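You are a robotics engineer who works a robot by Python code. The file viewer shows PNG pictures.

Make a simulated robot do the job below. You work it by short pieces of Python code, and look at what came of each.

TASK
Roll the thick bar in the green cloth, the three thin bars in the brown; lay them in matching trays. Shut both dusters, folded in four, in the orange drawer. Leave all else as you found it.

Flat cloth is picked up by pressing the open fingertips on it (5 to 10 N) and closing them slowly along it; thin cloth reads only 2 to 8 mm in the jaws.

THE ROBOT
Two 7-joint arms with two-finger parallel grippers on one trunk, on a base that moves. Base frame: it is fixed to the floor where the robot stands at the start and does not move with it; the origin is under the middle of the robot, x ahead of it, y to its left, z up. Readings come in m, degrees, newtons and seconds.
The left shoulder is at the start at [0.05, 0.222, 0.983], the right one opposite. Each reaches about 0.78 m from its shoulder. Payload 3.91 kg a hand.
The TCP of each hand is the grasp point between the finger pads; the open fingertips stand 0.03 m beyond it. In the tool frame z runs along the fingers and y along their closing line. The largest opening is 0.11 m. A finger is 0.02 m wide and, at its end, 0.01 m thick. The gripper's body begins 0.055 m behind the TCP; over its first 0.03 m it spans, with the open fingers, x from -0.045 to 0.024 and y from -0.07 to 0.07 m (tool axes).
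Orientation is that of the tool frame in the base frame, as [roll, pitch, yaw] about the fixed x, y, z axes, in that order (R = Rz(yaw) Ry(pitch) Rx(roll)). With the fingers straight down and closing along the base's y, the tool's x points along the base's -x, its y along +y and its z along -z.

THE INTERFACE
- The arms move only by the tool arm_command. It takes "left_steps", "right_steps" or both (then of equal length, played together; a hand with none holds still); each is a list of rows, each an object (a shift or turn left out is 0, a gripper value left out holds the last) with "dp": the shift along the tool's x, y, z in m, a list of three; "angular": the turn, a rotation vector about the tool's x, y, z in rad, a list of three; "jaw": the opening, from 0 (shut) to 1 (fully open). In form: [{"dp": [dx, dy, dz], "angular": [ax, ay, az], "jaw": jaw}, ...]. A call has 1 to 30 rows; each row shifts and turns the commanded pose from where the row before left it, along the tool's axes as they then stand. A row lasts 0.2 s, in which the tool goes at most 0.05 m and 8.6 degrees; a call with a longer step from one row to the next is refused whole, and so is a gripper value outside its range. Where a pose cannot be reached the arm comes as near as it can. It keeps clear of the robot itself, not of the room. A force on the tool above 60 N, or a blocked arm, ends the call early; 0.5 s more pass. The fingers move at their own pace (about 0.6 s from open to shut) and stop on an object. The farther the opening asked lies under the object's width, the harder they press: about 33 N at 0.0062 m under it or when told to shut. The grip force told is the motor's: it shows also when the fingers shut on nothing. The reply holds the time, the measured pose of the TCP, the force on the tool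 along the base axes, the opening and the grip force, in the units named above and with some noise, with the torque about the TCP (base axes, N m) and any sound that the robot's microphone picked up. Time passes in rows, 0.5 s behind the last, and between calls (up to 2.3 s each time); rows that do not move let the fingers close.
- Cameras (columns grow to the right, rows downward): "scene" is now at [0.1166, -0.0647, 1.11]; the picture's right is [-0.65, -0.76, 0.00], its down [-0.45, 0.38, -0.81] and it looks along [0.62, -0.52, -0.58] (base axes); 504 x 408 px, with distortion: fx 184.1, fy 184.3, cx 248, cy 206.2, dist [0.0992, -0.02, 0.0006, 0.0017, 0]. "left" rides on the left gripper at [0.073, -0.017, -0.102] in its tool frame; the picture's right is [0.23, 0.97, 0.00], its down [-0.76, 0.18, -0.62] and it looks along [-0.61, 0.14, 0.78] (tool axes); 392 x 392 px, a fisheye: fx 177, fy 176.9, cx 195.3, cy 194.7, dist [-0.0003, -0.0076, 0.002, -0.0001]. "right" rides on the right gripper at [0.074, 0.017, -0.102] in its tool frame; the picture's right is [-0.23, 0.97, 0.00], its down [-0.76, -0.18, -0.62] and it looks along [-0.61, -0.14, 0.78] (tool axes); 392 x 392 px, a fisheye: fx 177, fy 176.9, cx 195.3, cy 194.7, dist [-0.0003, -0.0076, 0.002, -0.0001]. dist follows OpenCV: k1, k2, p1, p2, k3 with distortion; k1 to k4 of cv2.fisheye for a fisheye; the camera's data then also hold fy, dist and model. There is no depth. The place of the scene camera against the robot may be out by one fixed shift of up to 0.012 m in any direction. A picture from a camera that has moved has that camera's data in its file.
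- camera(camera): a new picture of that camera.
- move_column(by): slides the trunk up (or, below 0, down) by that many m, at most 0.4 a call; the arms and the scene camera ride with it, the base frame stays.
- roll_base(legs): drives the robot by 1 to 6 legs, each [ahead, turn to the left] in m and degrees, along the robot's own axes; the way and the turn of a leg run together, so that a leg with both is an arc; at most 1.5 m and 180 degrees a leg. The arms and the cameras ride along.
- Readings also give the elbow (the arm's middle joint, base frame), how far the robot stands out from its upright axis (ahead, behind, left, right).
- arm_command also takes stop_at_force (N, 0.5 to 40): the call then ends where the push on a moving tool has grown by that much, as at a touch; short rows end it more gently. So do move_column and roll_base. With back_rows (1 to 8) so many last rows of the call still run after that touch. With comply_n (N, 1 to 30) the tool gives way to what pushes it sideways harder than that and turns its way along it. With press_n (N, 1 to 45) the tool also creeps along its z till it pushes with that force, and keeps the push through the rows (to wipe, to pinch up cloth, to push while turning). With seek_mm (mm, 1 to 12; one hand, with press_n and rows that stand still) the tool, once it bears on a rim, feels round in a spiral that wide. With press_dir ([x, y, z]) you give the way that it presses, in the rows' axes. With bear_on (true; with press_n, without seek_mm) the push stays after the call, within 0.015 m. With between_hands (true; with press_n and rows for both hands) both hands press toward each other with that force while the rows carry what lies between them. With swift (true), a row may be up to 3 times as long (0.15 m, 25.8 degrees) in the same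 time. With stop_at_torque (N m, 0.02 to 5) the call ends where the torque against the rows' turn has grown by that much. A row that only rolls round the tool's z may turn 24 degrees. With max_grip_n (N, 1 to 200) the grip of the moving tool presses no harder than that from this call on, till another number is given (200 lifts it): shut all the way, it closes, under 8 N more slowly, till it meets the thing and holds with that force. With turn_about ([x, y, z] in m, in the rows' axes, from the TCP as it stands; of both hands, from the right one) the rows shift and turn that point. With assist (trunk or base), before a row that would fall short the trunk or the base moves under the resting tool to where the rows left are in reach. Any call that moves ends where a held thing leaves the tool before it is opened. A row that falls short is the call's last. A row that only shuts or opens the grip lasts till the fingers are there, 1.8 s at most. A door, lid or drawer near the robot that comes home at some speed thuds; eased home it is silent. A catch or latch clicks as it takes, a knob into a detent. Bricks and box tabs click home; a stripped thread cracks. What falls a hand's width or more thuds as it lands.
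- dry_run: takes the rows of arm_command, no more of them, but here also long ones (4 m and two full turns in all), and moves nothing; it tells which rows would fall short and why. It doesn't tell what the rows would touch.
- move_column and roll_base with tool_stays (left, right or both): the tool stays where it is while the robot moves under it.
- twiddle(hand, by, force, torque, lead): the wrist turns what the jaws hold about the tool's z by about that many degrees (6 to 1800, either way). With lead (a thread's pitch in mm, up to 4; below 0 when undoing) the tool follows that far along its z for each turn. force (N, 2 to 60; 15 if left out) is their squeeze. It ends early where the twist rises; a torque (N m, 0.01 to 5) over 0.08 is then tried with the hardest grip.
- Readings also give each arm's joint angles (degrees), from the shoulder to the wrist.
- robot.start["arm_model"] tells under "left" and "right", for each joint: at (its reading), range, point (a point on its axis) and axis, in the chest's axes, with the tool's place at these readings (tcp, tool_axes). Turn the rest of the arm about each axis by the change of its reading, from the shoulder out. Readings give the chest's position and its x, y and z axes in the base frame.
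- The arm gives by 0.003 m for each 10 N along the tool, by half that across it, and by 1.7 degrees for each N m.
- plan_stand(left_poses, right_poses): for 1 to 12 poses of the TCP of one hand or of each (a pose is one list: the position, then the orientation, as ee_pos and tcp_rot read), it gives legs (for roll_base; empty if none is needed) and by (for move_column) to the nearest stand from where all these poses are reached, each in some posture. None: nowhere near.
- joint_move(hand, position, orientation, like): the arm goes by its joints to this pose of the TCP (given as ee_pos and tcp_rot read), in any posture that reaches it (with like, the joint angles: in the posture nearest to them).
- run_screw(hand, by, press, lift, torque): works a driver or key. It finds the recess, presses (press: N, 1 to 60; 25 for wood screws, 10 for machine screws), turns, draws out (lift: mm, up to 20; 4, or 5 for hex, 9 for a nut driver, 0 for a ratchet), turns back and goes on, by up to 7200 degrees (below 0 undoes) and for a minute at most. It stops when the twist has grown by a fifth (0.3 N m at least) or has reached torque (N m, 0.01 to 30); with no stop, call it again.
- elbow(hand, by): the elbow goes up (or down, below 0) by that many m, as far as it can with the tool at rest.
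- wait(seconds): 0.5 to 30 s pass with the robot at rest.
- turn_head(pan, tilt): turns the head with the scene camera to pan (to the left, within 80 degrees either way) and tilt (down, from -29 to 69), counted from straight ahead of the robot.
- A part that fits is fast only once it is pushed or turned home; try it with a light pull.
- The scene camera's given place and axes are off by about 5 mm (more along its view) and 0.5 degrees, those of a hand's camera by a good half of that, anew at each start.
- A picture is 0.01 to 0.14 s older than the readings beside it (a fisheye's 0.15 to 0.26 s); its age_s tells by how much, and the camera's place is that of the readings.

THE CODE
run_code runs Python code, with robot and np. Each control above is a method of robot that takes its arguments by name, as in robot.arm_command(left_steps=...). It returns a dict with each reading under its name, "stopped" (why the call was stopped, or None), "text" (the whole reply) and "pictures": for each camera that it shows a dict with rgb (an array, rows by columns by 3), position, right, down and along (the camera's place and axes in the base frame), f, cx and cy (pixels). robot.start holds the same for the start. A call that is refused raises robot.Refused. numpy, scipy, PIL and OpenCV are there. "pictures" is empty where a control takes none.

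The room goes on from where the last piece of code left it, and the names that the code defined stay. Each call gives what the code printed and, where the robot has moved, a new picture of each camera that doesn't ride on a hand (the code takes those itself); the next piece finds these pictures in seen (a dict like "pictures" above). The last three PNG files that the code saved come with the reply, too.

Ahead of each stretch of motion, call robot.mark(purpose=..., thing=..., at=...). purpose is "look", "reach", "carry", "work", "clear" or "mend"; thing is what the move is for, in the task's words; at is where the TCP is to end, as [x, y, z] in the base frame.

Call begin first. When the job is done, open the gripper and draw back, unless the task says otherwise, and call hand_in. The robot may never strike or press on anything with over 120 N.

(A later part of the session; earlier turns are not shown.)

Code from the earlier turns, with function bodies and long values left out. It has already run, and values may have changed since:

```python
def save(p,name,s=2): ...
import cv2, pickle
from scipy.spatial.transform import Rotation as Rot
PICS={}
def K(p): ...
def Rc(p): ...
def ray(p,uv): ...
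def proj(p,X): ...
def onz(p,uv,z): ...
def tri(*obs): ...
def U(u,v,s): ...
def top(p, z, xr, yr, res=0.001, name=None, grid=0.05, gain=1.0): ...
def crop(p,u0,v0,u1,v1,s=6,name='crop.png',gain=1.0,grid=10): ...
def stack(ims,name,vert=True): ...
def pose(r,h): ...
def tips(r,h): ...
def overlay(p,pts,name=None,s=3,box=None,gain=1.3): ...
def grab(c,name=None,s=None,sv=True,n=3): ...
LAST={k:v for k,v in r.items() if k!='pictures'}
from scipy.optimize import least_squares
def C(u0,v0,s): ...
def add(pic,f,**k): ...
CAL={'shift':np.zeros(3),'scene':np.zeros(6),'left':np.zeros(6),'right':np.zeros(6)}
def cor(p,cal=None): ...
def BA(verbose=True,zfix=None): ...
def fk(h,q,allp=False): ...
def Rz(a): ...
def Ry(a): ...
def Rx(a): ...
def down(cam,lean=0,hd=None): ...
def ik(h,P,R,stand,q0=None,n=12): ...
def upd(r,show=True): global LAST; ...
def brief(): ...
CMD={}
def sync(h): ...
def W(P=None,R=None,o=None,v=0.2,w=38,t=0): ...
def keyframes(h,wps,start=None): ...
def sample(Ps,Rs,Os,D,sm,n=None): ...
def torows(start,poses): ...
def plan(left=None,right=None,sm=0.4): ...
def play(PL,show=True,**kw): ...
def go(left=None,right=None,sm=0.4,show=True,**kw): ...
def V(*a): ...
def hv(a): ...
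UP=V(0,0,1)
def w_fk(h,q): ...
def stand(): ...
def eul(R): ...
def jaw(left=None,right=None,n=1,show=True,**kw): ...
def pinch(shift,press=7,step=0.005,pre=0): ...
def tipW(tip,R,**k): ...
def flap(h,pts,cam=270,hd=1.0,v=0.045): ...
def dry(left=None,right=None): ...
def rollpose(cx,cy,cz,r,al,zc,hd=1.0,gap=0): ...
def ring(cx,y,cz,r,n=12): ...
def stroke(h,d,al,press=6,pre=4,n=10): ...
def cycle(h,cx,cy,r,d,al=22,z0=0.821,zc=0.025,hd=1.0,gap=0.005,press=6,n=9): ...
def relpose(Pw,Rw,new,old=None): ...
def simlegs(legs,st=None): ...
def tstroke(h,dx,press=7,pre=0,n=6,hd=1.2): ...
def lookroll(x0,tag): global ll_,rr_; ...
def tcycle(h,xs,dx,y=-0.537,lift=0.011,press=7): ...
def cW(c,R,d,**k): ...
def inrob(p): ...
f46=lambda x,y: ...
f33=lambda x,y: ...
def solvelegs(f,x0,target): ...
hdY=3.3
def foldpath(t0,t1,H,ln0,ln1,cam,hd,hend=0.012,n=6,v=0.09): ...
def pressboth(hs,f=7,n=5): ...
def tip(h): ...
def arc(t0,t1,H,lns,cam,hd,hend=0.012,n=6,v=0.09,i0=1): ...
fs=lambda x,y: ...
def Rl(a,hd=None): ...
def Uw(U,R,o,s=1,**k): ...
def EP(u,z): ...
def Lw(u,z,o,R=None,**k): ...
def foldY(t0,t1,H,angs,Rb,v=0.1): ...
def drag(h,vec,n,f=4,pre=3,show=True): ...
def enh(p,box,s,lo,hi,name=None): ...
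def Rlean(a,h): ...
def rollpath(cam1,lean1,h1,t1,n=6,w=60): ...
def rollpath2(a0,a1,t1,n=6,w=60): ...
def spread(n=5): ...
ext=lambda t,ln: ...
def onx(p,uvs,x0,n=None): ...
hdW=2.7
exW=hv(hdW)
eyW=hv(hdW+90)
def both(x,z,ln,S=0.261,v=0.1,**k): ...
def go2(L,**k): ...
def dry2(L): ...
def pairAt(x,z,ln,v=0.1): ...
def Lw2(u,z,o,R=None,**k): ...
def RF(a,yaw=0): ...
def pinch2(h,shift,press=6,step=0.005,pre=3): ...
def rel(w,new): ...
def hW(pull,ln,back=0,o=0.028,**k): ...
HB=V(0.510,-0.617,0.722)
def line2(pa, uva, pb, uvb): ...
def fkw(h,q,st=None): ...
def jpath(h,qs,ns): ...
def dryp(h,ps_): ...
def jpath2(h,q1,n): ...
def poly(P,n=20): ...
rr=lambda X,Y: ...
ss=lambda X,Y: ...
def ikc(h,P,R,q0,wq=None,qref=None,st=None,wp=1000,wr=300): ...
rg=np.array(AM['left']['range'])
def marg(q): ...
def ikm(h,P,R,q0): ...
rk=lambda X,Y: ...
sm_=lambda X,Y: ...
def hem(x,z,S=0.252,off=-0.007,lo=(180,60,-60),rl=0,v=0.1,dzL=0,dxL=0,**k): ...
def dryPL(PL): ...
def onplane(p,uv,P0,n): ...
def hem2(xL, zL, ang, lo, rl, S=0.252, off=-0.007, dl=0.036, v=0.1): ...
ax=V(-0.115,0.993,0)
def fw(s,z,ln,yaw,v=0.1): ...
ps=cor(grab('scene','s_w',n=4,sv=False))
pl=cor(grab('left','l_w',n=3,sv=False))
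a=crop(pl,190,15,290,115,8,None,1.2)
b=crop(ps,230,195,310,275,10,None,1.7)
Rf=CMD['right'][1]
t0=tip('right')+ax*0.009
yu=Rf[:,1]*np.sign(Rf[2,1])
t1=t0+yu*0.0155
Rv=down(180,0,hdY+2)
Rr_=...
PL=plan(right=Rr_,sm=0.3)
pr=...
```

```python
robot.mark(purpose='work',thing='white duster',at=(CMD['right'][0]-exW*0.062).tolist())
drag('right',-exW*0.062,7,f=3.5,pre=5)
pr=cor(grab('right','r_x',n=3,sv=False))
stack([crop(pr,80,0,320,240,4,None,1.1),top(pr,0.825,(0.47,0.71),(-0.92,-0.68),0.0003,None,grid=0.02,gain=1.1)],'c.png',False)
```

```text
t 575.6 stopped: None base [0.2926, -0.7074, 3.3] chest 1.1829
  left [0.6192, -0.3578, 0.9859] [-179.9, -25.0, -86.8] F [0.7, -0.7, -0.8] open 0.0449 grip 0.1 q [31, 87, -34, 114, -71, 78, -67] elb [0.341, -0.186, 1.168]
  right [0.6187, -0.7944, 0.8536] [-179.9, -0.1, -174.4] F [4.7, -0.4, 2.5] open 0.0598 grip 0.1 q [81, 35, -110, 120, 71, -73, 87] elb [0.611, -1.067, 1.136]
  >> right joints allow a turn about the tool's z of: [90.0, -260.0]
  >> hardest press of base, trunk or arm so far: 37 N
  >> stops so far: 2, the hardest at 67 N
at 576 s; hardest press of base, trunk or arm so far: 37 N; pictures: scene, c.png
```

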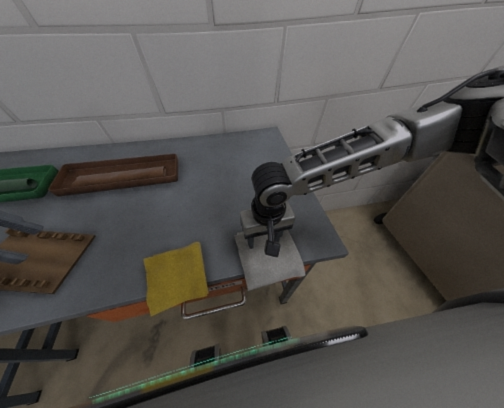

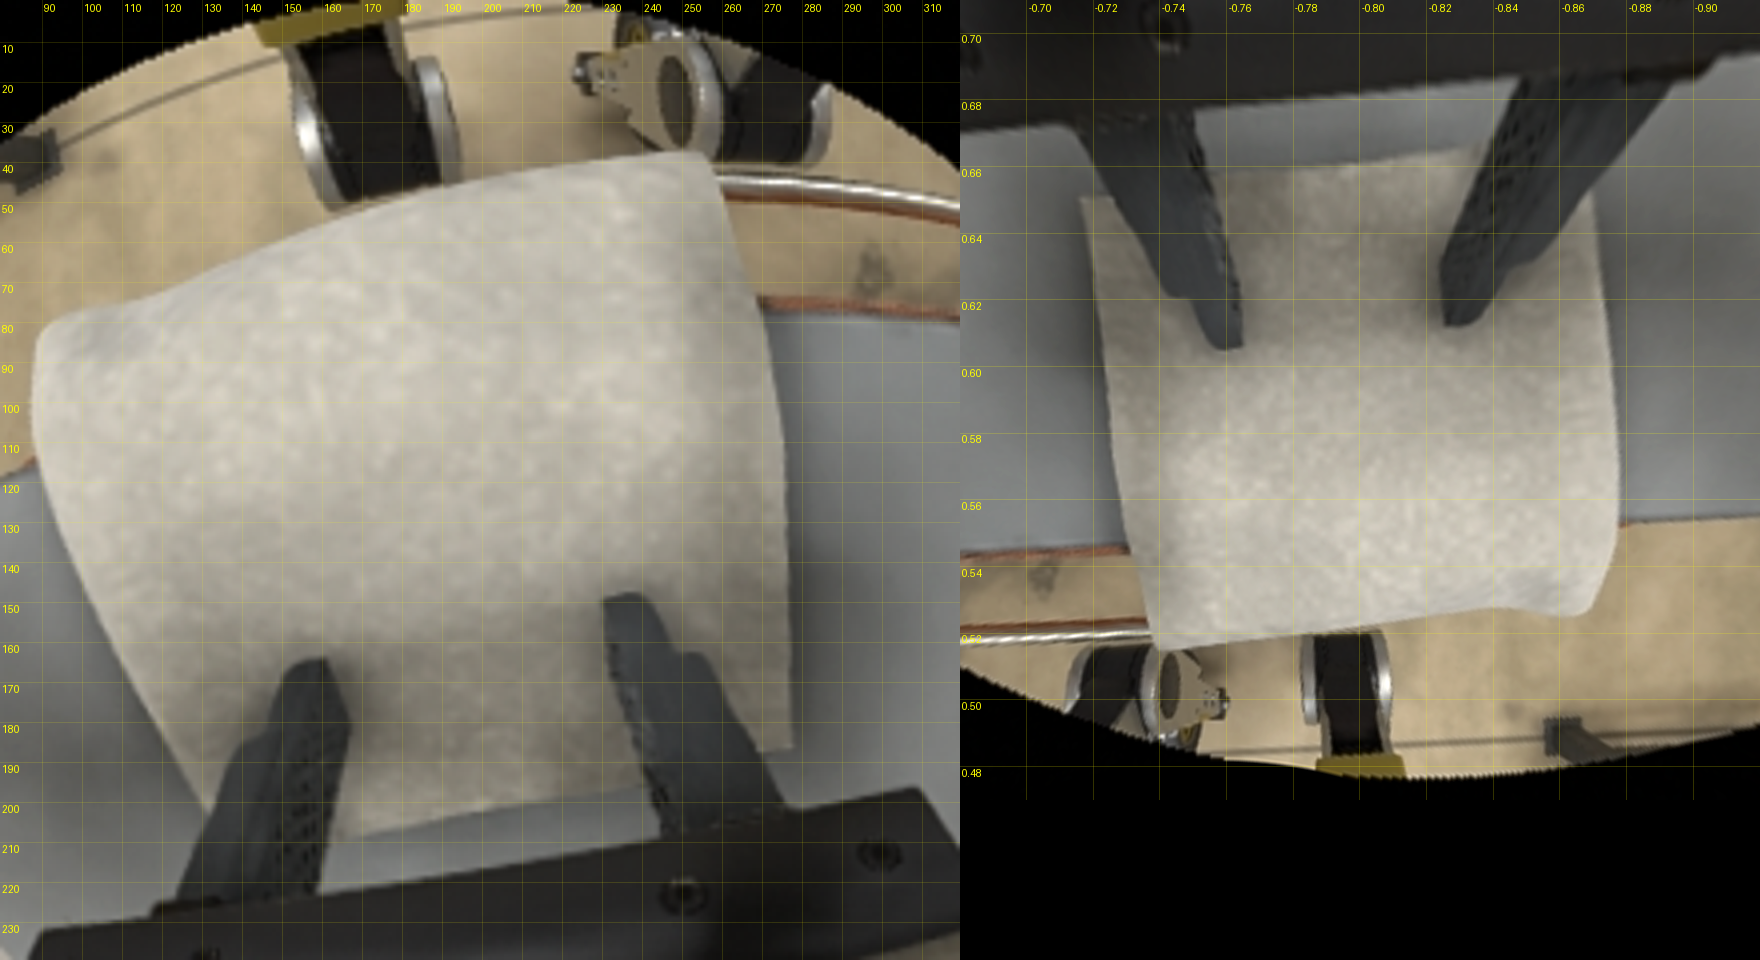

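```python
NB=simlegs([[-0.24,0]]); print(NB)
st0=stand(); b0=LAST['robot x, y, heading']; stB=(st0[0]+NB[0]-b0[0],st0[1]+NB[1]-b0[1],st0[2],st0[3])
def ikm(h,P,R,q0,st=None):
    st=st or stand(); Pc=Rz(-st[2])@(np.array(P)-[st[0],st[1],st[3]]); Rcc=Rz(-st[2])@R
    def f(q):
        p,r_=fk(h,q); m=np.minimum(q-rg[:,0],rg[:,1]-q)
        return np.r_[(p-Pc)*1000,Rot.from_matrix(r_@Rcc.T).as_rotvec()*300,np.maximum(0,15-m)*0.1,(q-q0)*0.003]
    s=least_squares(f,np.clip(q0,rg[:,0]+.1,rg[:,1]-.1),bounds=(rg[:,0],rg[:,1]),max_nfev=60)
    return s.x,np.linalg.norm(s.fun[:6])
def chain(h,wps,st=None,q=None):
    q=np.array(LAST[h+'_joint angles']) if q is None else q
    for w in wps:
        q,e=ikm(h,w['P'],w['R'],q,st); J=fkw(h,q,st)[2]
        print(np.round(w['P']+w['R'][:,2]*0.03,3),np.round(q).astype(int).tolist(),round(e,1),'elb',np.round(J[3],2),'wr',np.round(J[5],2))
    return q
for cam in (270,90):
  for yw in (3,20):
    print('cam',cam,'yaw',yw)
    chain('right',[tipW(V(0.45,-0.93,0.97),down((cam+180)/2,25,yw)),tipW(V(0.45,-0.90,0.93),down(cam,45,yw)),tipW(V(0.48,-0.70,0.87),down(cam,55,yw)),tipW(V(0.54,-0.575,0.825),down(cam,65,yw)),tipW(V(0.50,-0.55,0.95),down((cam+180)/2,30,yw)),tipW(V(0.465,-0.44,0.85),down(180,0,3)),tipW(V(0.465,-0.575,0.70),Rl(30)@down(180,0,3)),tipW(V(0.48,-0.75,0.87),down((cam+180)/2,40,yw)),tipW(V(0.548,-0.80,0.825),down(cam,65,yw))],stB)
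```

```text
[ 0.053 -0.721  3.3  ]
cam 270 yaw 3
[ 0.45 -0.93  0.97] [101, 69, -105, 139, 65, -76, 29] 0.0 elb [ 0.25 -1.2   1.2 ] wr [ 0.36 -0.93  1.17]
[ 0.45 -0.9   0.93] [64, 63, -92, 144, 18, -81, -2] 10.8 elb [ 0.26 -1.19  1.12] wr [ 0.3  -0.91  1.08]
[ 0.48 -0.7   0.87] [56, 16, -98, 114, -2, -98, 8] 0.0 elb [ 0.36 -0.99  1.02] wr [ 0.3  -0.71  1.  ]
[ 0.54  -0.575  0.825] [48, -8, -96, 72, -17, -82, 8] 0.0 elb [ 0.32 -0.87  0.98] wr [ 0.34 -0.59  0.92]
[ 0.5  -0.55  0.95] [80, -12, -88, 79, 50, -92, 45] 0.0 elb [ 0.39 -0.84  1.13] wr [ 0.39 -0.56  1.14]
[ 0.465 -0.44   0.85 ] [73, -23, -90, 50, 73, -78, 74] 67.8 elb [ 0.36 -0.79  1.1 ] wr [ 0.44 -0.52  1.07]
[ 0.465 -0.575  0.7  ] [51, 3, -88, 60, 74, -46, 52] 0.0 elb [ 0.34 -0.92  0.99] wr [ 0.47 -0.68  0.89]
[ 0.48 -0.75  0.87] [74, 25, -105, 121, 26, -88, 60] 0.0 elb [ 0.38 -1.04  1.1 ] wr [ 0.34 -0.76  1.04]
[ 0.548 -0.8    0.825] [71, 27, -125, 108, -9, -82, 33] 0.0 elb [ 0.38 -1.04  1.09] wr [ 0.35 -0.81  0.92]
cam 270 yaw 20
[ 0.45 -0.93  0.97] [98, 74, -102, 137, 69, -69, 5] 0.0 elb [ 0.23 -1.22  1.19] wr [ 0.36 -0.96  1.17]
[ 0.45 -0.9   0.93] [50, 76, -76, 144, 24, -59, -24] 4.8 elb [ 0.2  -1.22  1.13] wr [ 0.31 -0.95  1.08]
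[ 0.48 -0.7   0.87] [43, 28, -85, 121, -7, -79, -14] 0.0 elb [ 0.31 -1.05  0.99] wr [ 0.31 -0.76  1.  ]
[ 0.54  -0.575  0.825] [43, 3, -89, 83, -22, -65, -4] 0.0 elb [ 0.32 -0.93  0.97] wr [ 0.35 -0.64  0.92]
[ 0.5  -0.55  0.95] [64, -8, -72, 86, 34, -96, 18] 0.0 elb [ 0.37 -0.86  1.06] wr [ 0.4  -0.59  1.14]
[ 0.465 -0.44   0.85 ] [73, -23, -90, 50, 73, -78, 74] 67.8 elb [ 0.36 -0.79  1.1 ] wr [ 0.44 -0.52  1.07]
[ 0.465 -0.575  0.7  ] [51, 3, -88, 60, 74, -46, 52] 0.0 elb [ 0.34 -0.92  0.99] wr [ 0.47 -0.68  0.89]
[ 0.48 -0.75  0.87] [71, 35, -102, 124, 23, -74, 41] 0.0 elb [ 0.36 -1.08  1.09] wr [ 0.35 -0.8   1.04]
[ 0.548 -0.8    0.825] [68, 39, -121, 110, -24, -60, 25] 0.0 elb [ 0.34 -1.1   1.08] wr [ 0.36 -0.87  0.92]
cam 90 yaw 3
[ 0.45 -0.93  0.97] [93, 69, -97, 139, 64, -79, 118] 0.0 elb [ 0.25 -1.2   1.19] wr [ 0.36 -0.93  1.17]
[ 0.45 -0.9   0.93] [8, 43, -30, 144, 10, -91, 140] 10.7 elb [ 0.17 -1.13  0.96] wr [ 0.3  -0.91  1.08]
[ 0.48 -0.7   0.87] [16, 9, -61, 114, -29, -87, 149] 0.0 elb [ 0.21 -0.97  0.9 ] wr [ 0.3  -0.71  1.  ]
[ 0.54  -0.575  0.825] [18, -15, -58, 72, -52, -65, 162] 0.0 elb [ 0.21 -0.84  0.92] wr [ 0.34 -0.59  0.92]
[ 0.5  -0.55  0.95] [74, -12, -82, 79, 43, -96, 131] 0.1 elb [ 0.39 -0.84  1.11] wr [ 0.39 -0.56  1.14]
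[ 0.465 -0.44   0.85 ] [73, -23, -90, 50, 73, -78, 74] 67.8 elb [ 0.36 -0.79  1.1 ] wr [ 0.44 -0.52  1.07]
[ 0.465 -0.575  0.7  ] [51, 3, -88, 60, 74, -46, 52] 0.0 elb [ 0.34 -0.92  0.99] wr [ 0.47 -0.68  0.89]
[ 0.48 -0.75  0.87] [45, 26, -76, 121, 10, -97, 124] 0.0 elb [ 0.32 -1.04  0.99] wr [ 0.34 -0.76  1.04]
[ 0.548 -0.8    0.825] [8, 23, -47, 108, -34, -58, 155] 0.0 elb [ 0.17 -1.04  0.91] wr [ 0.35 -0.81  0.92]
cam 90 yaw 20
[ 0.45 -0.93  0.97] [94, 75, -97, 137, 69, -70, 95] 0.0 elb [ 0.23 -1.22  1.19] wr [ 0.36 -0.96  1.17]
[ 0.45 -0.9   0.93] [5, 62, -26, 144, 27, -68, 135] 4.8 elb [ 0.16 -1.2   1.04] wr [ 0.31 -0.95  1.08]
[ 0.48 -0.7   0.87] [18, 20, -60, 121, -15, -74, 141] 0.0 elb [ 0.22 -1.02  0.92] wr [ 0.31 -0.76  1.  ]
[ 0.54  -0.575  0.825] [25, -1, -66, 83, -34, -56, 156] 0.0 elb [ 0.24 -0.91  0.92] wr [ 0.35 -0.64  0.92]
[ 0.5  -0.55  0.95] [64, -8, -72, 86, 34, -96, 108] 0.0 elb [ 0.37 -0.86  1.06] wr [ 0.4  -0.59  1.14]
[ 0.465 -0.44   0.85 ] [73, -23, -90, 50, 73, -78, 74] 67.8 elb [ 0.36 -0.79  1.1 ] wr [ 0.44 -0.52  1.07]
[ 0.465 -0.575  0.7  ] [51, 3, -88, 60, 74, -46, 52] 0.0 elb [ 0.34 -0.92  0.99] wr [ 0.47 -0.68  0.89]
[ 0.48 -0.75  0.87] [60, 36, -91, 124, 21, -77, 122] 0.0 elb [ 0.34 -1.09  1.06] wr [ 0.35 -0.8   1.04]
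[ 0.548 -0.8    0.825] [17, 39, -57, 110, -22, -43, 157] 0.0 elb [ 0.2  -1.11  0.95] wr [ 0.36 -0.87  0.92]
at 576 s; hardest press of base, trunk or arm so far: 37 N; pictures: none, as the robot has not moved
```

```python
CMD['right'][2]=0.06
def hW2(pull,ln,back=0,o=0.028,**k):
    w=hW(pull,ln,back,o,**k); w['P']=w['P']-eyW*0.074; return w
tr=tip('right')
wR=rel(tipW(V(0.53,-0.93,0.97),down(250,35,10),o=0.07,v=0.2,w=42),NB)
wL=rel(tipW(V(0.41,-0.69,0.885),down(270,30,hdW),o=0.028,v=0.2,w=42),NB)
Rr_=[tipW(tr+UP*0.04,CMD['right'][1],v=0.1),tipW(V(0.68,-0.86,0.94),down(210,15,6),v=0.2,w=42),wR]
L=[tipW(V(0.62,-0.40,0.96),Rl(-22)@down(270,4,hdY),v=0.15),tipW(V(0.635,-0.55,0.94),Rl(-10)@down(270,18,hdY),v=0.2),wL]
PL=plan(left=L,right=Rr_,sm=0.4)
print(wL['P'],wR['P'])
chain('left',L); chain('right',Rr_)
if dryPL(PL):
    robot.mark(purpose='reach',thing='orange drawer',at=hW2(0.008,38)['P'].tolist())
    play(PL)
```

```text
[ 0.6346 -0.6771  0.911 ] [ 0.7527 -0.9194  0.9946]
[ 0.62 -0.4   0.96] [32, 85, -34, 122, -78, 75, -57] 0.0 elb [ 0.34 -0.19  1.16] wr [ 0.6  -0.32  1.16]
[ 0.635 -0.55   0.94 ] [45, 48, -51, 139, -124, 98, -15] 0.0 elb [ 0.47 -0.26  1.04] wr [ 0.57 -0.52  1.15]
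[ 0.65  -0.676  0.885] [68, 18, -95, 124, -143, 100, 13] 0.0 elb [ 0.59 -0.4   1.07] wr [ 0.54 -0.68  1.08]
[ 0.619 -0.794  0.864] [85, 36, -107, 123, 76, -76, 87] 0.0 elb [ 0.61 -1.07  1.16] wr [ 0.62 -0.79  1.08]
[ 0.68 -0.86  0.94] [98, 53, -106, 131, 72, -76, 48] 0.0 elb [ 0.56 -1.14  1.2 ] wr [ 0.62 -0.87  1.15]
[ 0.77  -0.916  0.97 ] [103, 66, -112, 128, 56, -61, -4] 0.0 elb [ 0.5  -1.18  1.21] wr [ 0.65 -0.94  1.15]
14 every row is in reach
t 578.9 stopped: None base [0.2926, -0.7074, 3.3] chest 1.1829
  left [0.6344, -0.6778, 0.9093] [-150.0, 0.0, -87.3] F [1.9, 0.7, -1.3] open 0.0278 grip 0.0 q [62, 18, -91, 124, -147, 103, 9] elb [0.581, -0.398, 1.049]
  right [0.7524, -0.9215, 0.992] [-147.0, 11.5, -96.5] F [-0.1, 2.0, 1.4] open 0.0698 grip 0.1 q [103, 66, -112, 127, 56, -60, -5] elb [0.501, -1.185, 1.206]
  >> left joints allow a turn about the tool's z of: [230.0, -180.0]
  >> right joints allow a turn about the tool's z of: [180.0, -180.0]
  >> hardest press of base, trunk or arm so far: 37 N
  >> stops so far: 2, the hardest at 67 N
at 579 s; hardest press of base, trunk or arm so far: 37 N; pictures: scene
```

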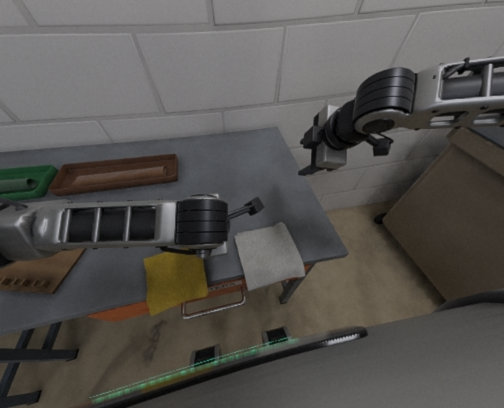

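```python
upd(robot.roll_base(legs=[[-0.24,0]])); 
for h in('left','right'): sync(h)
pl=cor(grab('left','l_y',n=3)); ps=cor(grab('scene','s_y',n=6,sv=False))
crop(ps,140,170,290,250,10,'c.png',1.7)
```

```text
t 580.5 stopped: None base [0.0495, -0.7233, 3.0] chest 1.1829
  left [0.3921, -0.6901, 0.9102] [-149.9, 0.0, -87.3] F [1.0, 0.6, 0.0] open 0.0278 grip 0.2 q [62, 18, -91, 124, -147, 103, 9] elb [0.339, -0.41, 1.049]
  right [0.5102, -0.9334, 0.9929] [-146.9, 11.6, -96.4] F [-0.5, 1.5, 3.0] open 0.0698 grip 0.0 q [103, 66, -112, 127, 56, -60, -5] elb [0.262, -1.197, 1.205]
  >> hardest press of base, trunk or arm so far: 37 N
  >> stops so far: 2, the hardest at 67 N
at 580 s; hardest press of base, trunk or arm so far: 37 N; pictures: scene, l_y.png, c.png
```

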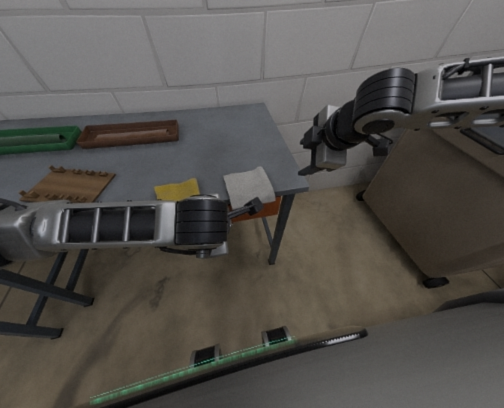

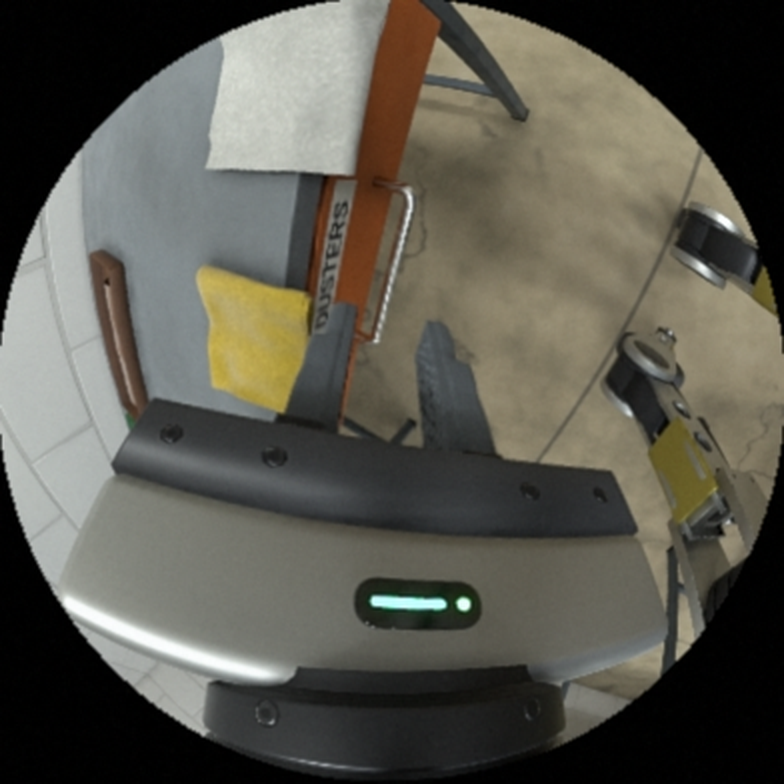

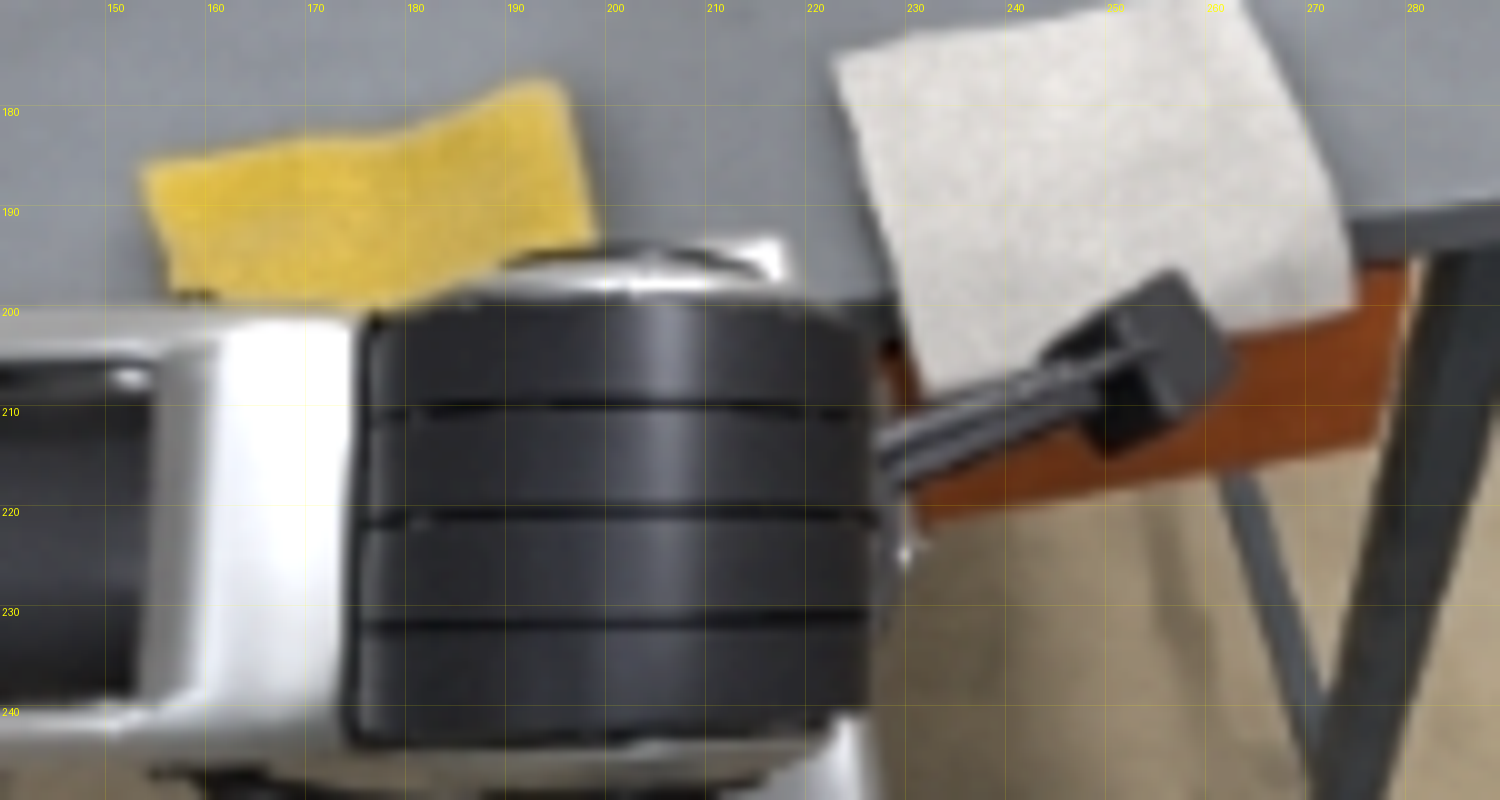

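```python
for pull in (0.0,0.008,0.016):
    print(pull,np.round(proj(pl,[HB-exW*pull+eyW*s for s in (0.045,0,-0.074,-0.1)])*2).tolist())
prx=cor(PICS['r_x']); plu=cor(PICS['l_u'])
print('white near-left',tri((pl,(178,88.5)),(ps,(232,209))),tri((pl,(178,88.5)),(prx,(254,38))))
print('yellow near-right',tri((pl,(155,147)),(plu,proj(plu,[V(0.512,-0.647,0.825)])[0])))
a=crop(pl,90,60,220,220,7,None,1.2); a.save('c.png')
```

```text
0.0 [[356.0, 331.0], [364.0, 293.0], [380.0, 222.0], [386.0, 195.0]]
0.008 [[362.0, 334.0], [370.0, 296.0], [387.0, 224.0], [394.0, 197.0]]
0.016 [[368.0, 337.0], [377.0, 299.0], [395.0, 227.0], [402.0, 199.0]]
white near-left (array([ 0.4803, -0.7381,  0.8387]), [array([-6.7,  0.9]), array([1.2, 2.3])]) (array([ 0.5074, -0.7309,  0.7878]), [array([-1.2,  1.8]), array([-3.4, -0.6])])
yellow near-right (array([ 0.5057, -0.648 ,  0.8163]), [array([-0.8, -2.1]), array([1.3, 3. ])])
at 580 s; hardest press of base, trunk or arm so far: 37 N; pictures: c.png
```

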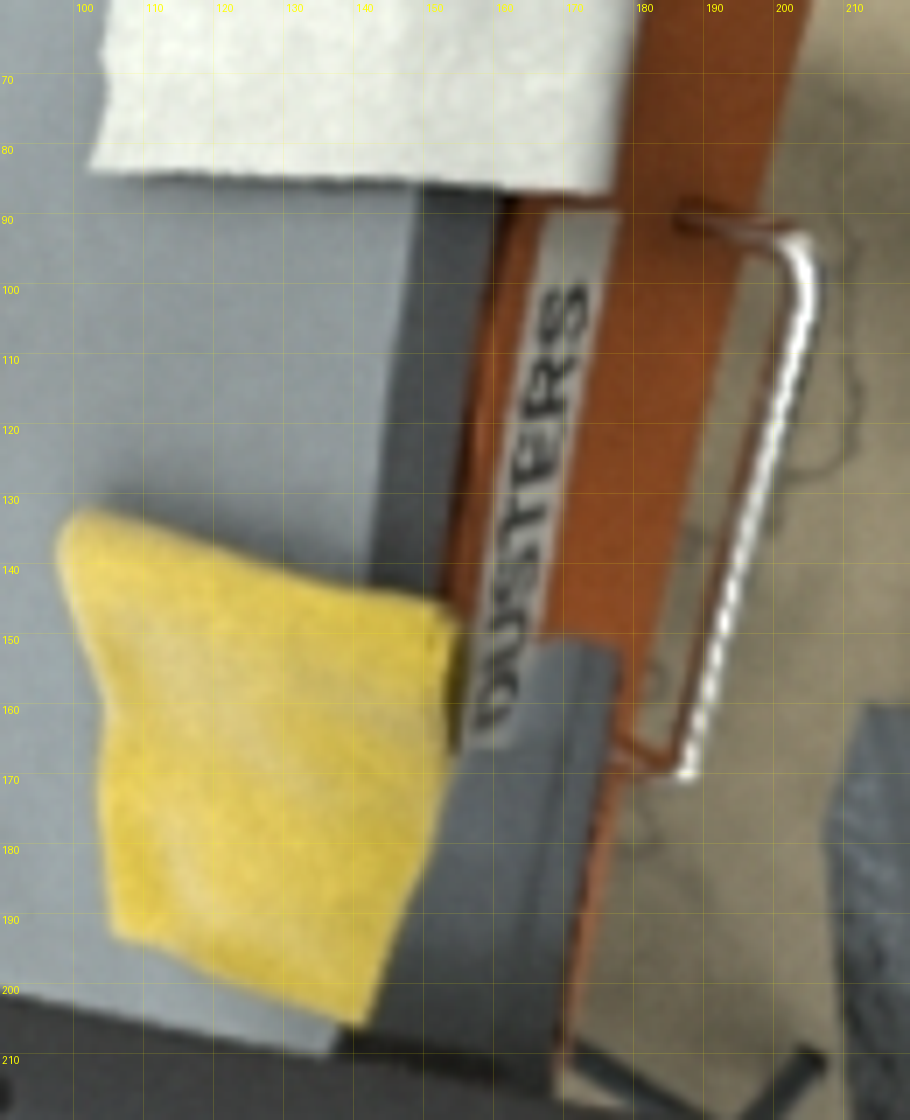

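```python
for nm,p in (('cor',pl),('raw',PICS['l_y'])):
    print(nm,'edge',np.round(onz(p,[(148.5,90),(142,141)],0.82),4).tolist(),'bar',np.round(onz(p,[(203.5,105),(196,135),(188,165)],0.722),4).tolist())
pls=cor(PICS['l_s']); print('earlier edge',[np.round(onz(pls,proj(pls,[V(0.5435,-0.63,0.82)]),0.82),4)])
print('scene edge',onz(ps,[(222,199.5),(278,190.5)],0.82))
print(hW2(0.02,38)['P'],hW2(0.02,38,0.06)['P'])
```

```text
cor edge [[0.5317, -0.7257, 0.82], [0.5278, -0.6465, 0.82]] bar [[0.4909, -0.7103, 0.722], [0.4876, -0.6518, 0.722], [0.4855, -0.5852, 0.722]]
raw edge [[0.5356, -0.7267, 0.82], [0.5317, -0.6469, 0.82]] bar [[0.4941, -0.7114, 0.722], [0.4909, -0.6527, 0.722], [0.4889, -0.5859, 0.722]]
earlier edge [array([[ 0.5435, -0.63  ,  0.82  ]])]
scene edge [[ 0.5457 -0.7079  0.82  ]
 [ 0.5555 -0.8942  0.82  ]]
[ 0.4837 -0.6923  0.7346] [ 0.4468 -0.6941  0.7819]
at 580 s; hardest press of base, trunk or arm so far: 37 N; pictures: none, as the robot has not moved
```

```python
old=pl
pl=cor(grab('left','l_y2',n=3,sv=False)); ps=cor(grab('scene','s_y2',n=6,sv=False)); pr=cor(grab('right','r_y2',n=3,sv=False))
print(old['position'],pl['position'],old['along'],pl['along'])
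crop(pl,90,60,220,220,7,'c.png',1.2)
top(pr,0.82,(0.45,0.75),(-1.05,-0.65),0.0004,'d.png',grid=0.02,gain=1.1)
```

```text
[ 0.3581 -0.766   1.0064] [ 0.3581 -0.766   1.0064] [ 0.2391  0.6228 -0.7449] [ 0.2391  0.6228 -0.7449]
at 580 s; hardest press of base, trunk or arm so far: 37 N; pictures: c.png, d.png
```

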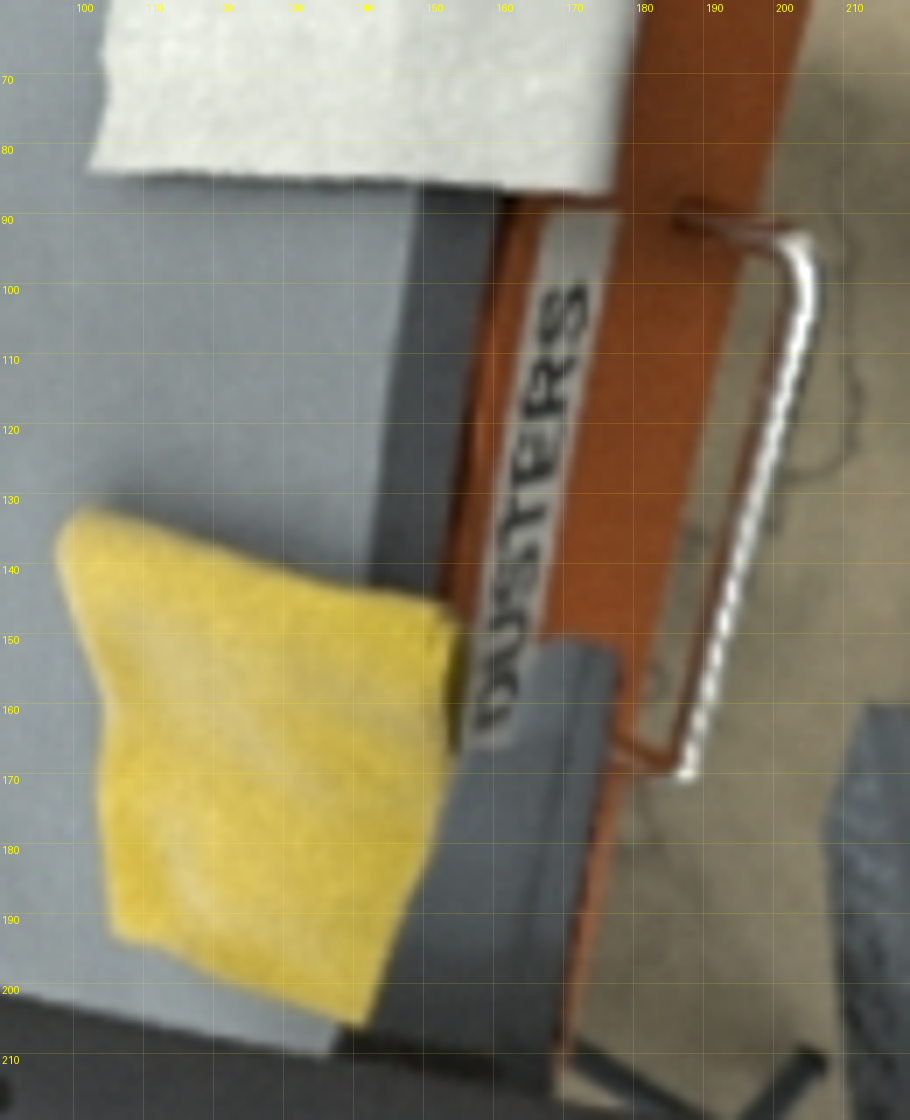

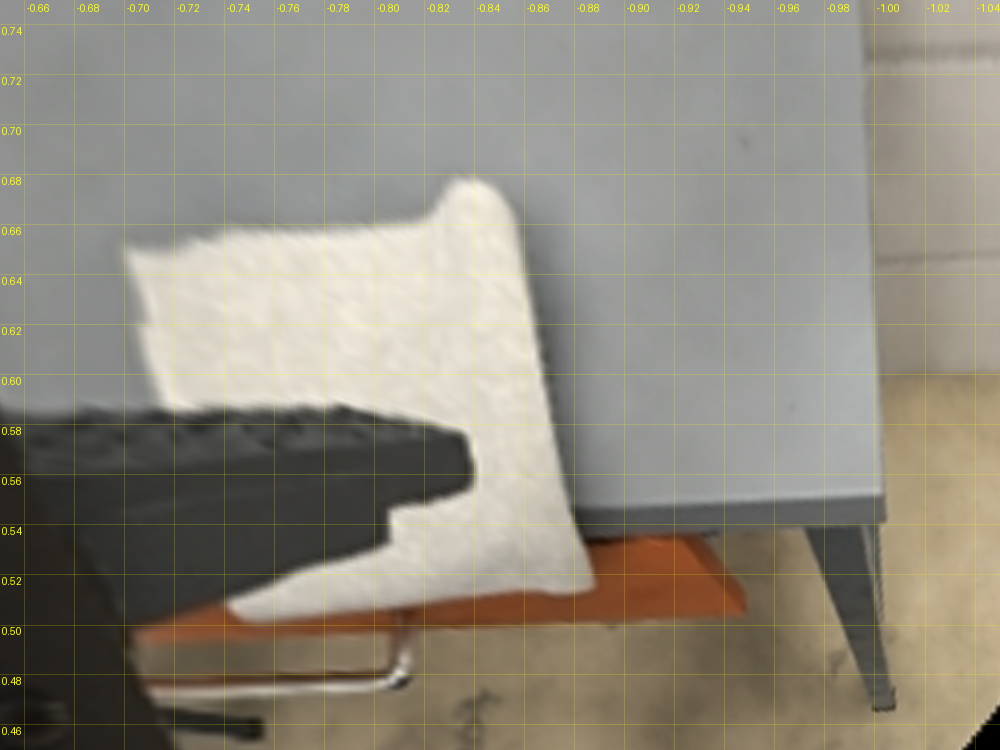

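```python
sb=cor(PICS['s_b'])
a=top(sb,0.82,(0.5,1.15),(-1.05,-0.05),0.001,None,grid=0,gain=1.5); b=top(ps,0.82,(0.5,1.15),(-1.05,-0.05),0.001,None,grid=0,gain=1.5)
A=np.array(a.convert('L'),np.float32); B=np.array(b.convert('L'),np.float32)
for nm,(r0,r1,c0,c1) in (('tray',(100,330,100,560)),('rack',(400,620,20,320))):
    t=A[r0:r1,c0:c1]; m=cv2.matchTemplate(B[r0-20:r1+20,c0-20:c1+20],t,cv2.TM_CCOEFF_NORMED); i=np.unravel_index(m.argmax(),m.shape); print(nm,'dx mm',-(i[0]-20),'dy mm',-(i[1]-20),m.max())
print(sb['position'],ps['position'],sb['state']['robot x, y, heading'],LAST['robot x, y, heading'])
print(CAL)
```

```text
tray dx mm 0 dy mm 0 0.99798816
rack dx mm 5 dy mm 20 0.53492266
[ 0.1661 -0.733   1.2753] [ 0.1622 -0.7331  1.2753] [0.0522, -0.7213, 3.2] [0.0495, -0.7233, 3.0]
{'shift': array([-0.0035, -0.0014, -0.0062]), 'scene': array([ 0.0003,  0.0061, -0.0018, -0.0125, -0.0011,  0.0001]), 'left': array([ 0.0023,  0.0003,  0.001 , -0.0044,  0.001 , -0.001 ]), 'right': array([-0.0002,  0.0016, -0.0039, -0.0052, -0.0042, -0.0004])}
at 580 s; hardest press of base, trunk or arm so far: 37 N; pictures: none, as the robot has not moved
```

```python
w=hW2(0.022,38,0.05,o=0.034,v=0.14)
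robot.mark(purpose='reach',thing='orange drawer',at=hW2(0.022,38)['P'].tolist())
L=[hW2(0.022,36,0.11,o=0.034,v=0.14),w]
PL=plan(left=L)
if dryPL(PL): play(PL)
pl=cor(grab('left','l_z',n=3,sv=False))
overlay(pl,[HB-exW*p+eyW*s for p in (0.0,0.022) for s in (0.03,0,-0.04,-0.074,-0.1)],'c.png',5,(100,40,280,230),1.1)
```

```text
8 every row is in reach
t 582.3 stopped: None base [0.0497, -0.7233, 3.0] chest 1.1839
  left [0.4523, -0.6941, 0.7736] [-142.4, -0.1, -87.3] F [1.0, 1.3, -2.7] open 0.0338 grip 0.1 q [63, 12, -114, 98, -161, 77, 20] elb [0.344, -0.437, 1.044]
  right [0.512, -0.9333, 0.9919] [-147.0, 11.6, -96.5] F [-0.1, 0.5, 1.6] open 0.0698 grip 0.1 q [102, 66, -112, 127, 56, -60, -5] elb [0.262, -1.197, 1.206]
  >> left joints allow a turn about the tool's z of: [220.0, -150.0]
  >> hardest press of base, trunk or arm so far: 37 N
  >> stops so far: 2, the hardest at 67 N
at 582 s; hardest press of base, trunk or arm so far: 37 N; pictures: scene, c.png
```

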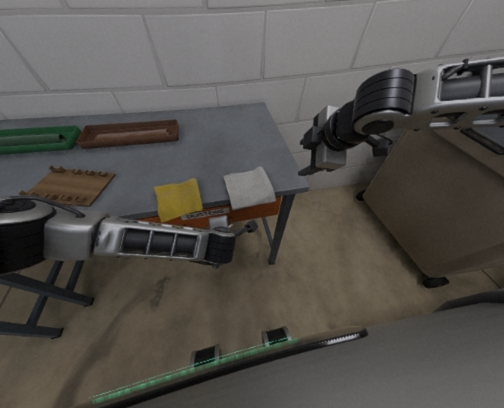

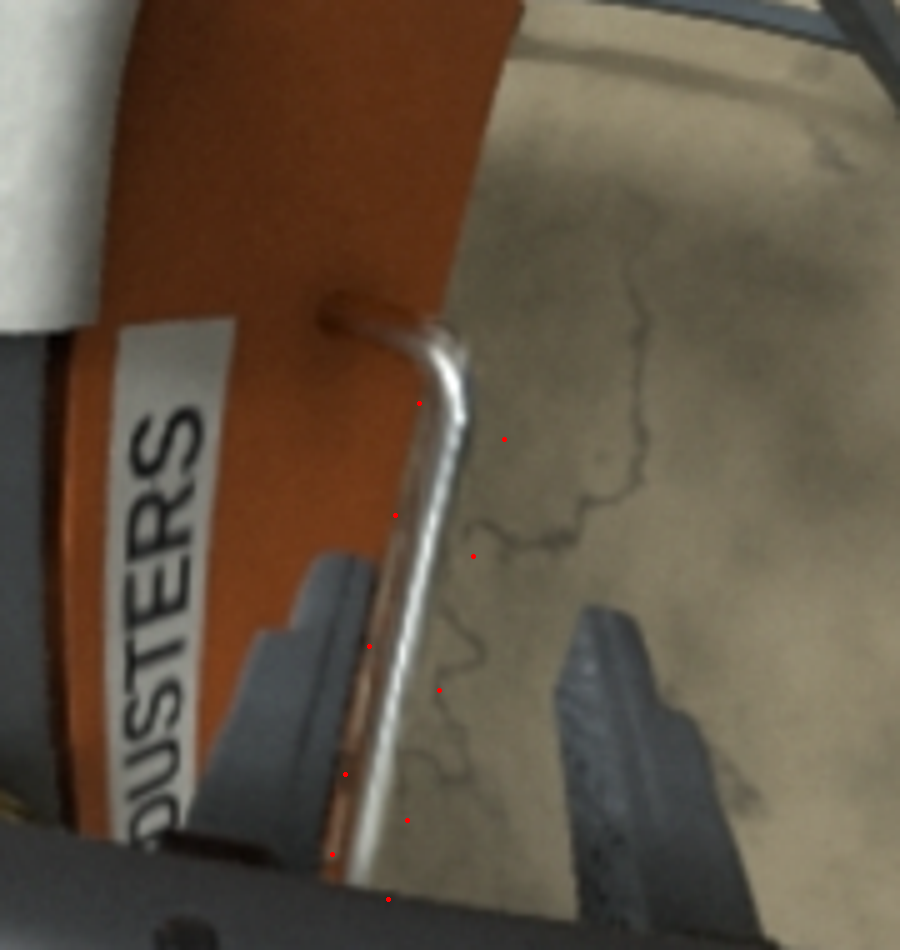

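```python
p1=cor(PICS['l_y2'])
for nm,a,b in (('bend',(202.5,95),(189,110.5)),('foot',(187,90.5),(166,103)),('label top',(167,89.5),(124,106)),('label low',(178,89.5),(147,103.5)),('white',(177,87),(119,105))):
    X,r=tri((p1,a),(pl,b)); print(nm,np.round(X,4),r)
pz=cor(PICS['l_z']); print(pz['position'],pz['along'],p1['position'],p1['along'],p1['right'],pz['right'])
P,R=pose(LAST,'left'); print(R.T@(PICS['l_z']['position']-P))
s=PICS['l_y2']['state']; P,R=pose(s,'left'); print(R.T@(PICS['l_y2']['position']-P),R.T@PICS['l_y2']['along'])
```

```text
bend [ 0.486  -0.7344  0.7523] [array([-0.8, -2.5]), array([1.5, 5.1])]
foot [ 0.5155 -0.7325  0.7498] [array([-0.3, -1.9]), array([0.7, 3.5])]
label top [ 0.5283 -0.7294  0.7849] [array([-0.2, -1.5]), array([0.6, 2.8])]
label low [ 0.5214 -0.7317  0.7666] [array([-0.3, -1.6]), array([0.6, 3. ])]
white [ 0.4941 -0.7411  0.8103] [array([-0.2, -1.8]), array([0.8, 4.1])]
[ 0.4061 -0.7705  0.8639] [ 0.3344  0.6261 -0.7045] [ 0.3581 -0.766   1.0064] [ 0.2391  0.6228 -0.7449] [-0.8299 -0.2671 -0.4897] [-0.7589 -0.2643 -0.5951]
[ 0.0746 -0.018  -0.1023]
[ 0.0745 -0.0182 -0.1026] [-0.6077  0.1398  0.7817]
at 582 s; hardest press of base, trunk or arm so far: 37 N; pictures: none, as the robot has not moved
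```

```python
robot.mark(purpose='reach',thing='orange drawer',at=hW2(0.007,38)['P'].tolist())
go(left=[hW2(0.008,38,0.035,o=0.030,v=0.08),hW2(0.007,38,0,o=0.030,v=0.08)],sm=0.3,show=False); print(LAST['left_wrist_force'],LAST['stopped'])
jaw(left=0,show=False,max_grip_n=20); print(LAST['left_opening'],LAST['left_gripper_force'],LAST['left_wrist_force'])
if 0.008<LAST['left_opening']<0.016:
    robot.mark(purpose='work',thing='orange drawer',at=hW2(0.218,9)['P'].tolist())
    go(left=[hW2(0.07,31,o=0,v=0.08),hW2(0.13,21,o=0,v=0.13),hW2(0.218,9,o=0,v=0.12)],sm=0.5)
ps=cor(grab('scene','s_z',n=4,sv=False)); crop(ps,110,150,320,320,6,'c.png',1.6)
```

```text
[0.3, 0.6, -0.3] None
0.0118 20.7 [-1.4, 1.1, -2.4]
t 588.1 stopped: None base [0.0497, -0.7233, 3.0] chest 1.1822
  left [0.2956, -0.7009, 0.7378] [-170.9, -0.2, -87.1] F [4.1, 3.6, -3.4] open 0.012 grip 20.9 q [55, 14, -113, 109, -142, 79, 20] elb [0.321, -0.431, 1.009]
  right [0.5122, -0.9332, 0.9918] [-147.1, 11.6, -96.5] F [0.5, 1.9, 1.7] open 0.0698 grip 0.1 q [103, 66, -112, 127, 56, -60, -5] elb [0.262, -1.197, 1.205]
  >> left joints allow a turn about the tool's z of: [220.0, -180.0]
  >> hardest press of base, trunk or arm so far: 37 N
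  >> stops so far: 2, the hardest at 67 N
at 588 s; hardest press of base, trunk or arm so far: 37 N; pictures: scene, c.png
```

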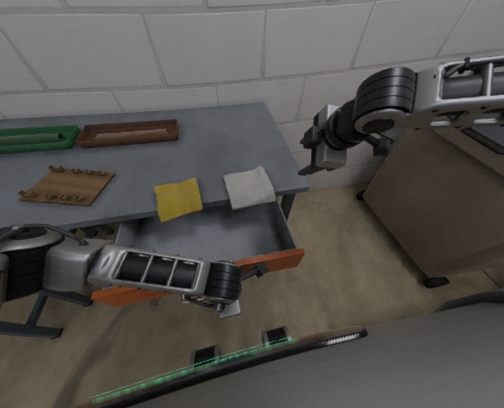

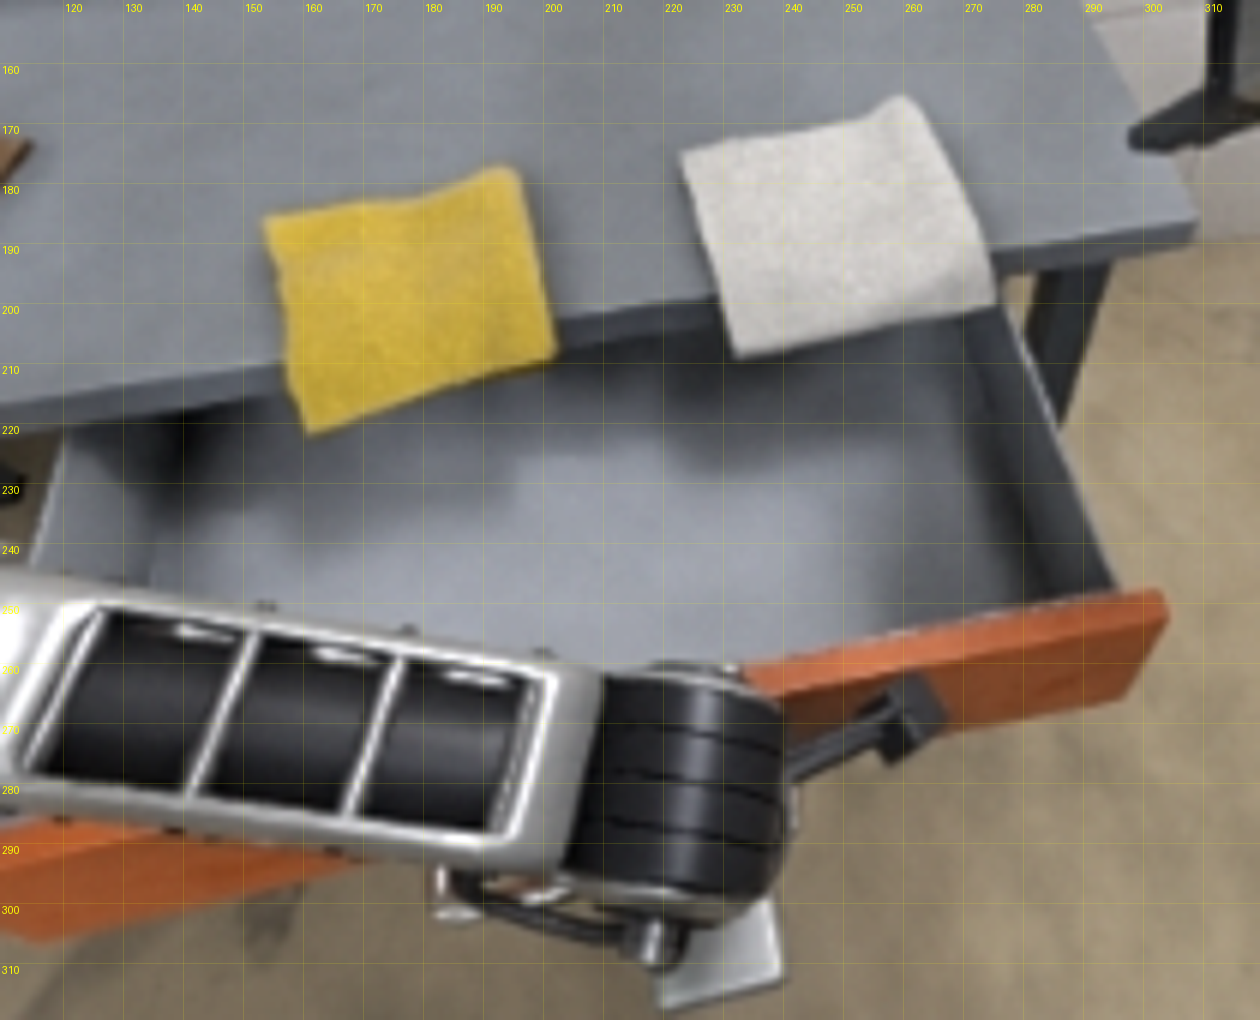

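```python
def edge(y): return V(0.5445-(y+0.65)*np.tan(np.radians(2.7)),y,0)
def Fw(y,u,z,o,R,**k): return Uw(edge(y)-hv(np.degrees(np.arctan2(R[1,2],R[0,2])))*u+UP*z,R,o,1,**k)
RY=down(270,66,14); print(RY[:,1],edge(-0.58),edge(-0.8))
L=[hW2(0.220,9,0.085,o=0.03,v=0.15),tipW(V(0.36,-0.62,0.87),Rl(-10)@down(270,9,hdY),v=0.25),tipW(V(0.40,-0.42,0.89),Rl(-22)@down(270,9,hdY),v=0.25),tipW(V(0.38,-0.28,0.89),Rl(-25)@down(270,9,hdY),v=0.2)]
Rr_=[tipW(V(0.53,-0.925,0.97),down(254,38,11),v=0.2),tipW(V(0.515,-0.86,0.94),down(262,48,13),v=0.2),tipW(V(0.49,-0.70,0.875),down(268,60,14),v=0.18),Fw(-0.58,0.075,0.785,0.07,RY,v=0.15)]
PL=plan(left=L,right=Rr_,sm=0.4)
chain('left',L); chain('right',Rr_+[Fw(-0.58,0.005,0.776,0.07,RY),Fw(-0.58,0.005,0.822,0.035,RY)])
print(np.round([np.linalg.norm((a[0]-a[1][:,2]*0.15)-(b[0]-b[1][:,2]*0.15)) for a,b in zip(PL['left'],PL['right'])],2))
print(np.round([[*(a[0]+a[1][:,2]*0.03)] for a in PL['left']][:8],3))
dryPL(PL)
```

```text
[-0.3947 -0.0984 -0.9135] [ 0.5412 -0.58    0.    ] [ 0.5516 -0.8     0.    ]
[ 0.283 -0.702  0.792] [61, 14, -107, 123, -135, 91, 25] 0.0 elb [ 0.34 -0.43  1.04] wr [ 0.25 -0.7   1.01]
[ 0.36 -0.62  0.87] [72, 43, -95, 133, -121, 77, 4] 0.0 elb [ 0.3  -0.3   1.11] wr [ 0.32 -0.58  1.08]
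[ 0.4  -0.42  0.89] [72, 84, -90, 120, -87, 55, -57] 0.0 elb [ 0.12 -0.2   1.17] wr [ 0.36 -0.34  1.09]
[ 0.38 -0.28  0.89] [73, 95, -92, 100, -65, 61, -94] 0.0 elb [ 0.07 -0.2   1.18] wr [ 0.34 -0.19  1.09]
[ 0.53  -0.925  0.97 ] [102, 66, -112, 129, 51, -59, -6] 0.0 elb [ 0.26 -1.2   1.2 ] wr [ 0.4  -0.95  1.14]
[ 0.515 -0.86   0.94 ] [90, 56, -113, 134, 23, -65, 8] 0.0 elb [ 0.31 -1.17  1.17] wr [ 0.36 -0.9   1.09]
[ 0.49  -0.7    0.875] [65, 22, -109, 118, -5, -86, 14] 0.0 elb [ 0.37 -1.02  1.05] wr [ 0.31 -0.75  0.99]
[ 0.482 -0.595  0.817] [42, 3, -98, 90, -25, -81, 4] 0.0 elb [ 0.31 -0.93  0.96] wr [ 0.29 -0.64  0.91]
[ 0.55  -0.578  0.808] [46, -1, -95, 75, -22, -69, 5] 0.0 elb [ 0.32 -0.9   0.97] wr [ 0.36 -0.63  0.9 ]
[ 0.543 -0.579  0.838] [48, 0, -93, 82, -19, -73, 1] 0.0 elb [ 0.33 -0.91  0.98] wr [ 0.35 -0.63  0.93]
[0.37 0.35 0.34 0.32 0.31 0.3  0.31 0.32 0.34 0.36 0.38 0.4  0.41 0.43 0.44 0.45 0.46]
[[ 0.296 -0.701  0.716]
 [ 0.293 -0.701  0.736]
 [ 0.288 -0.701  0.765]
 [ 0.293 -0.693  0.793]
 [ 0.311 -0.672  0.821]
 [ 0.338 -0.643  0.847]
 [ 0.358 -0.61   0.866]
 [ 0.37  -0.572  0.875]]
17 every row is in reach
at 588 s; hardest press of base, trunk or arm so far: 37 N; pictures: scene
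```

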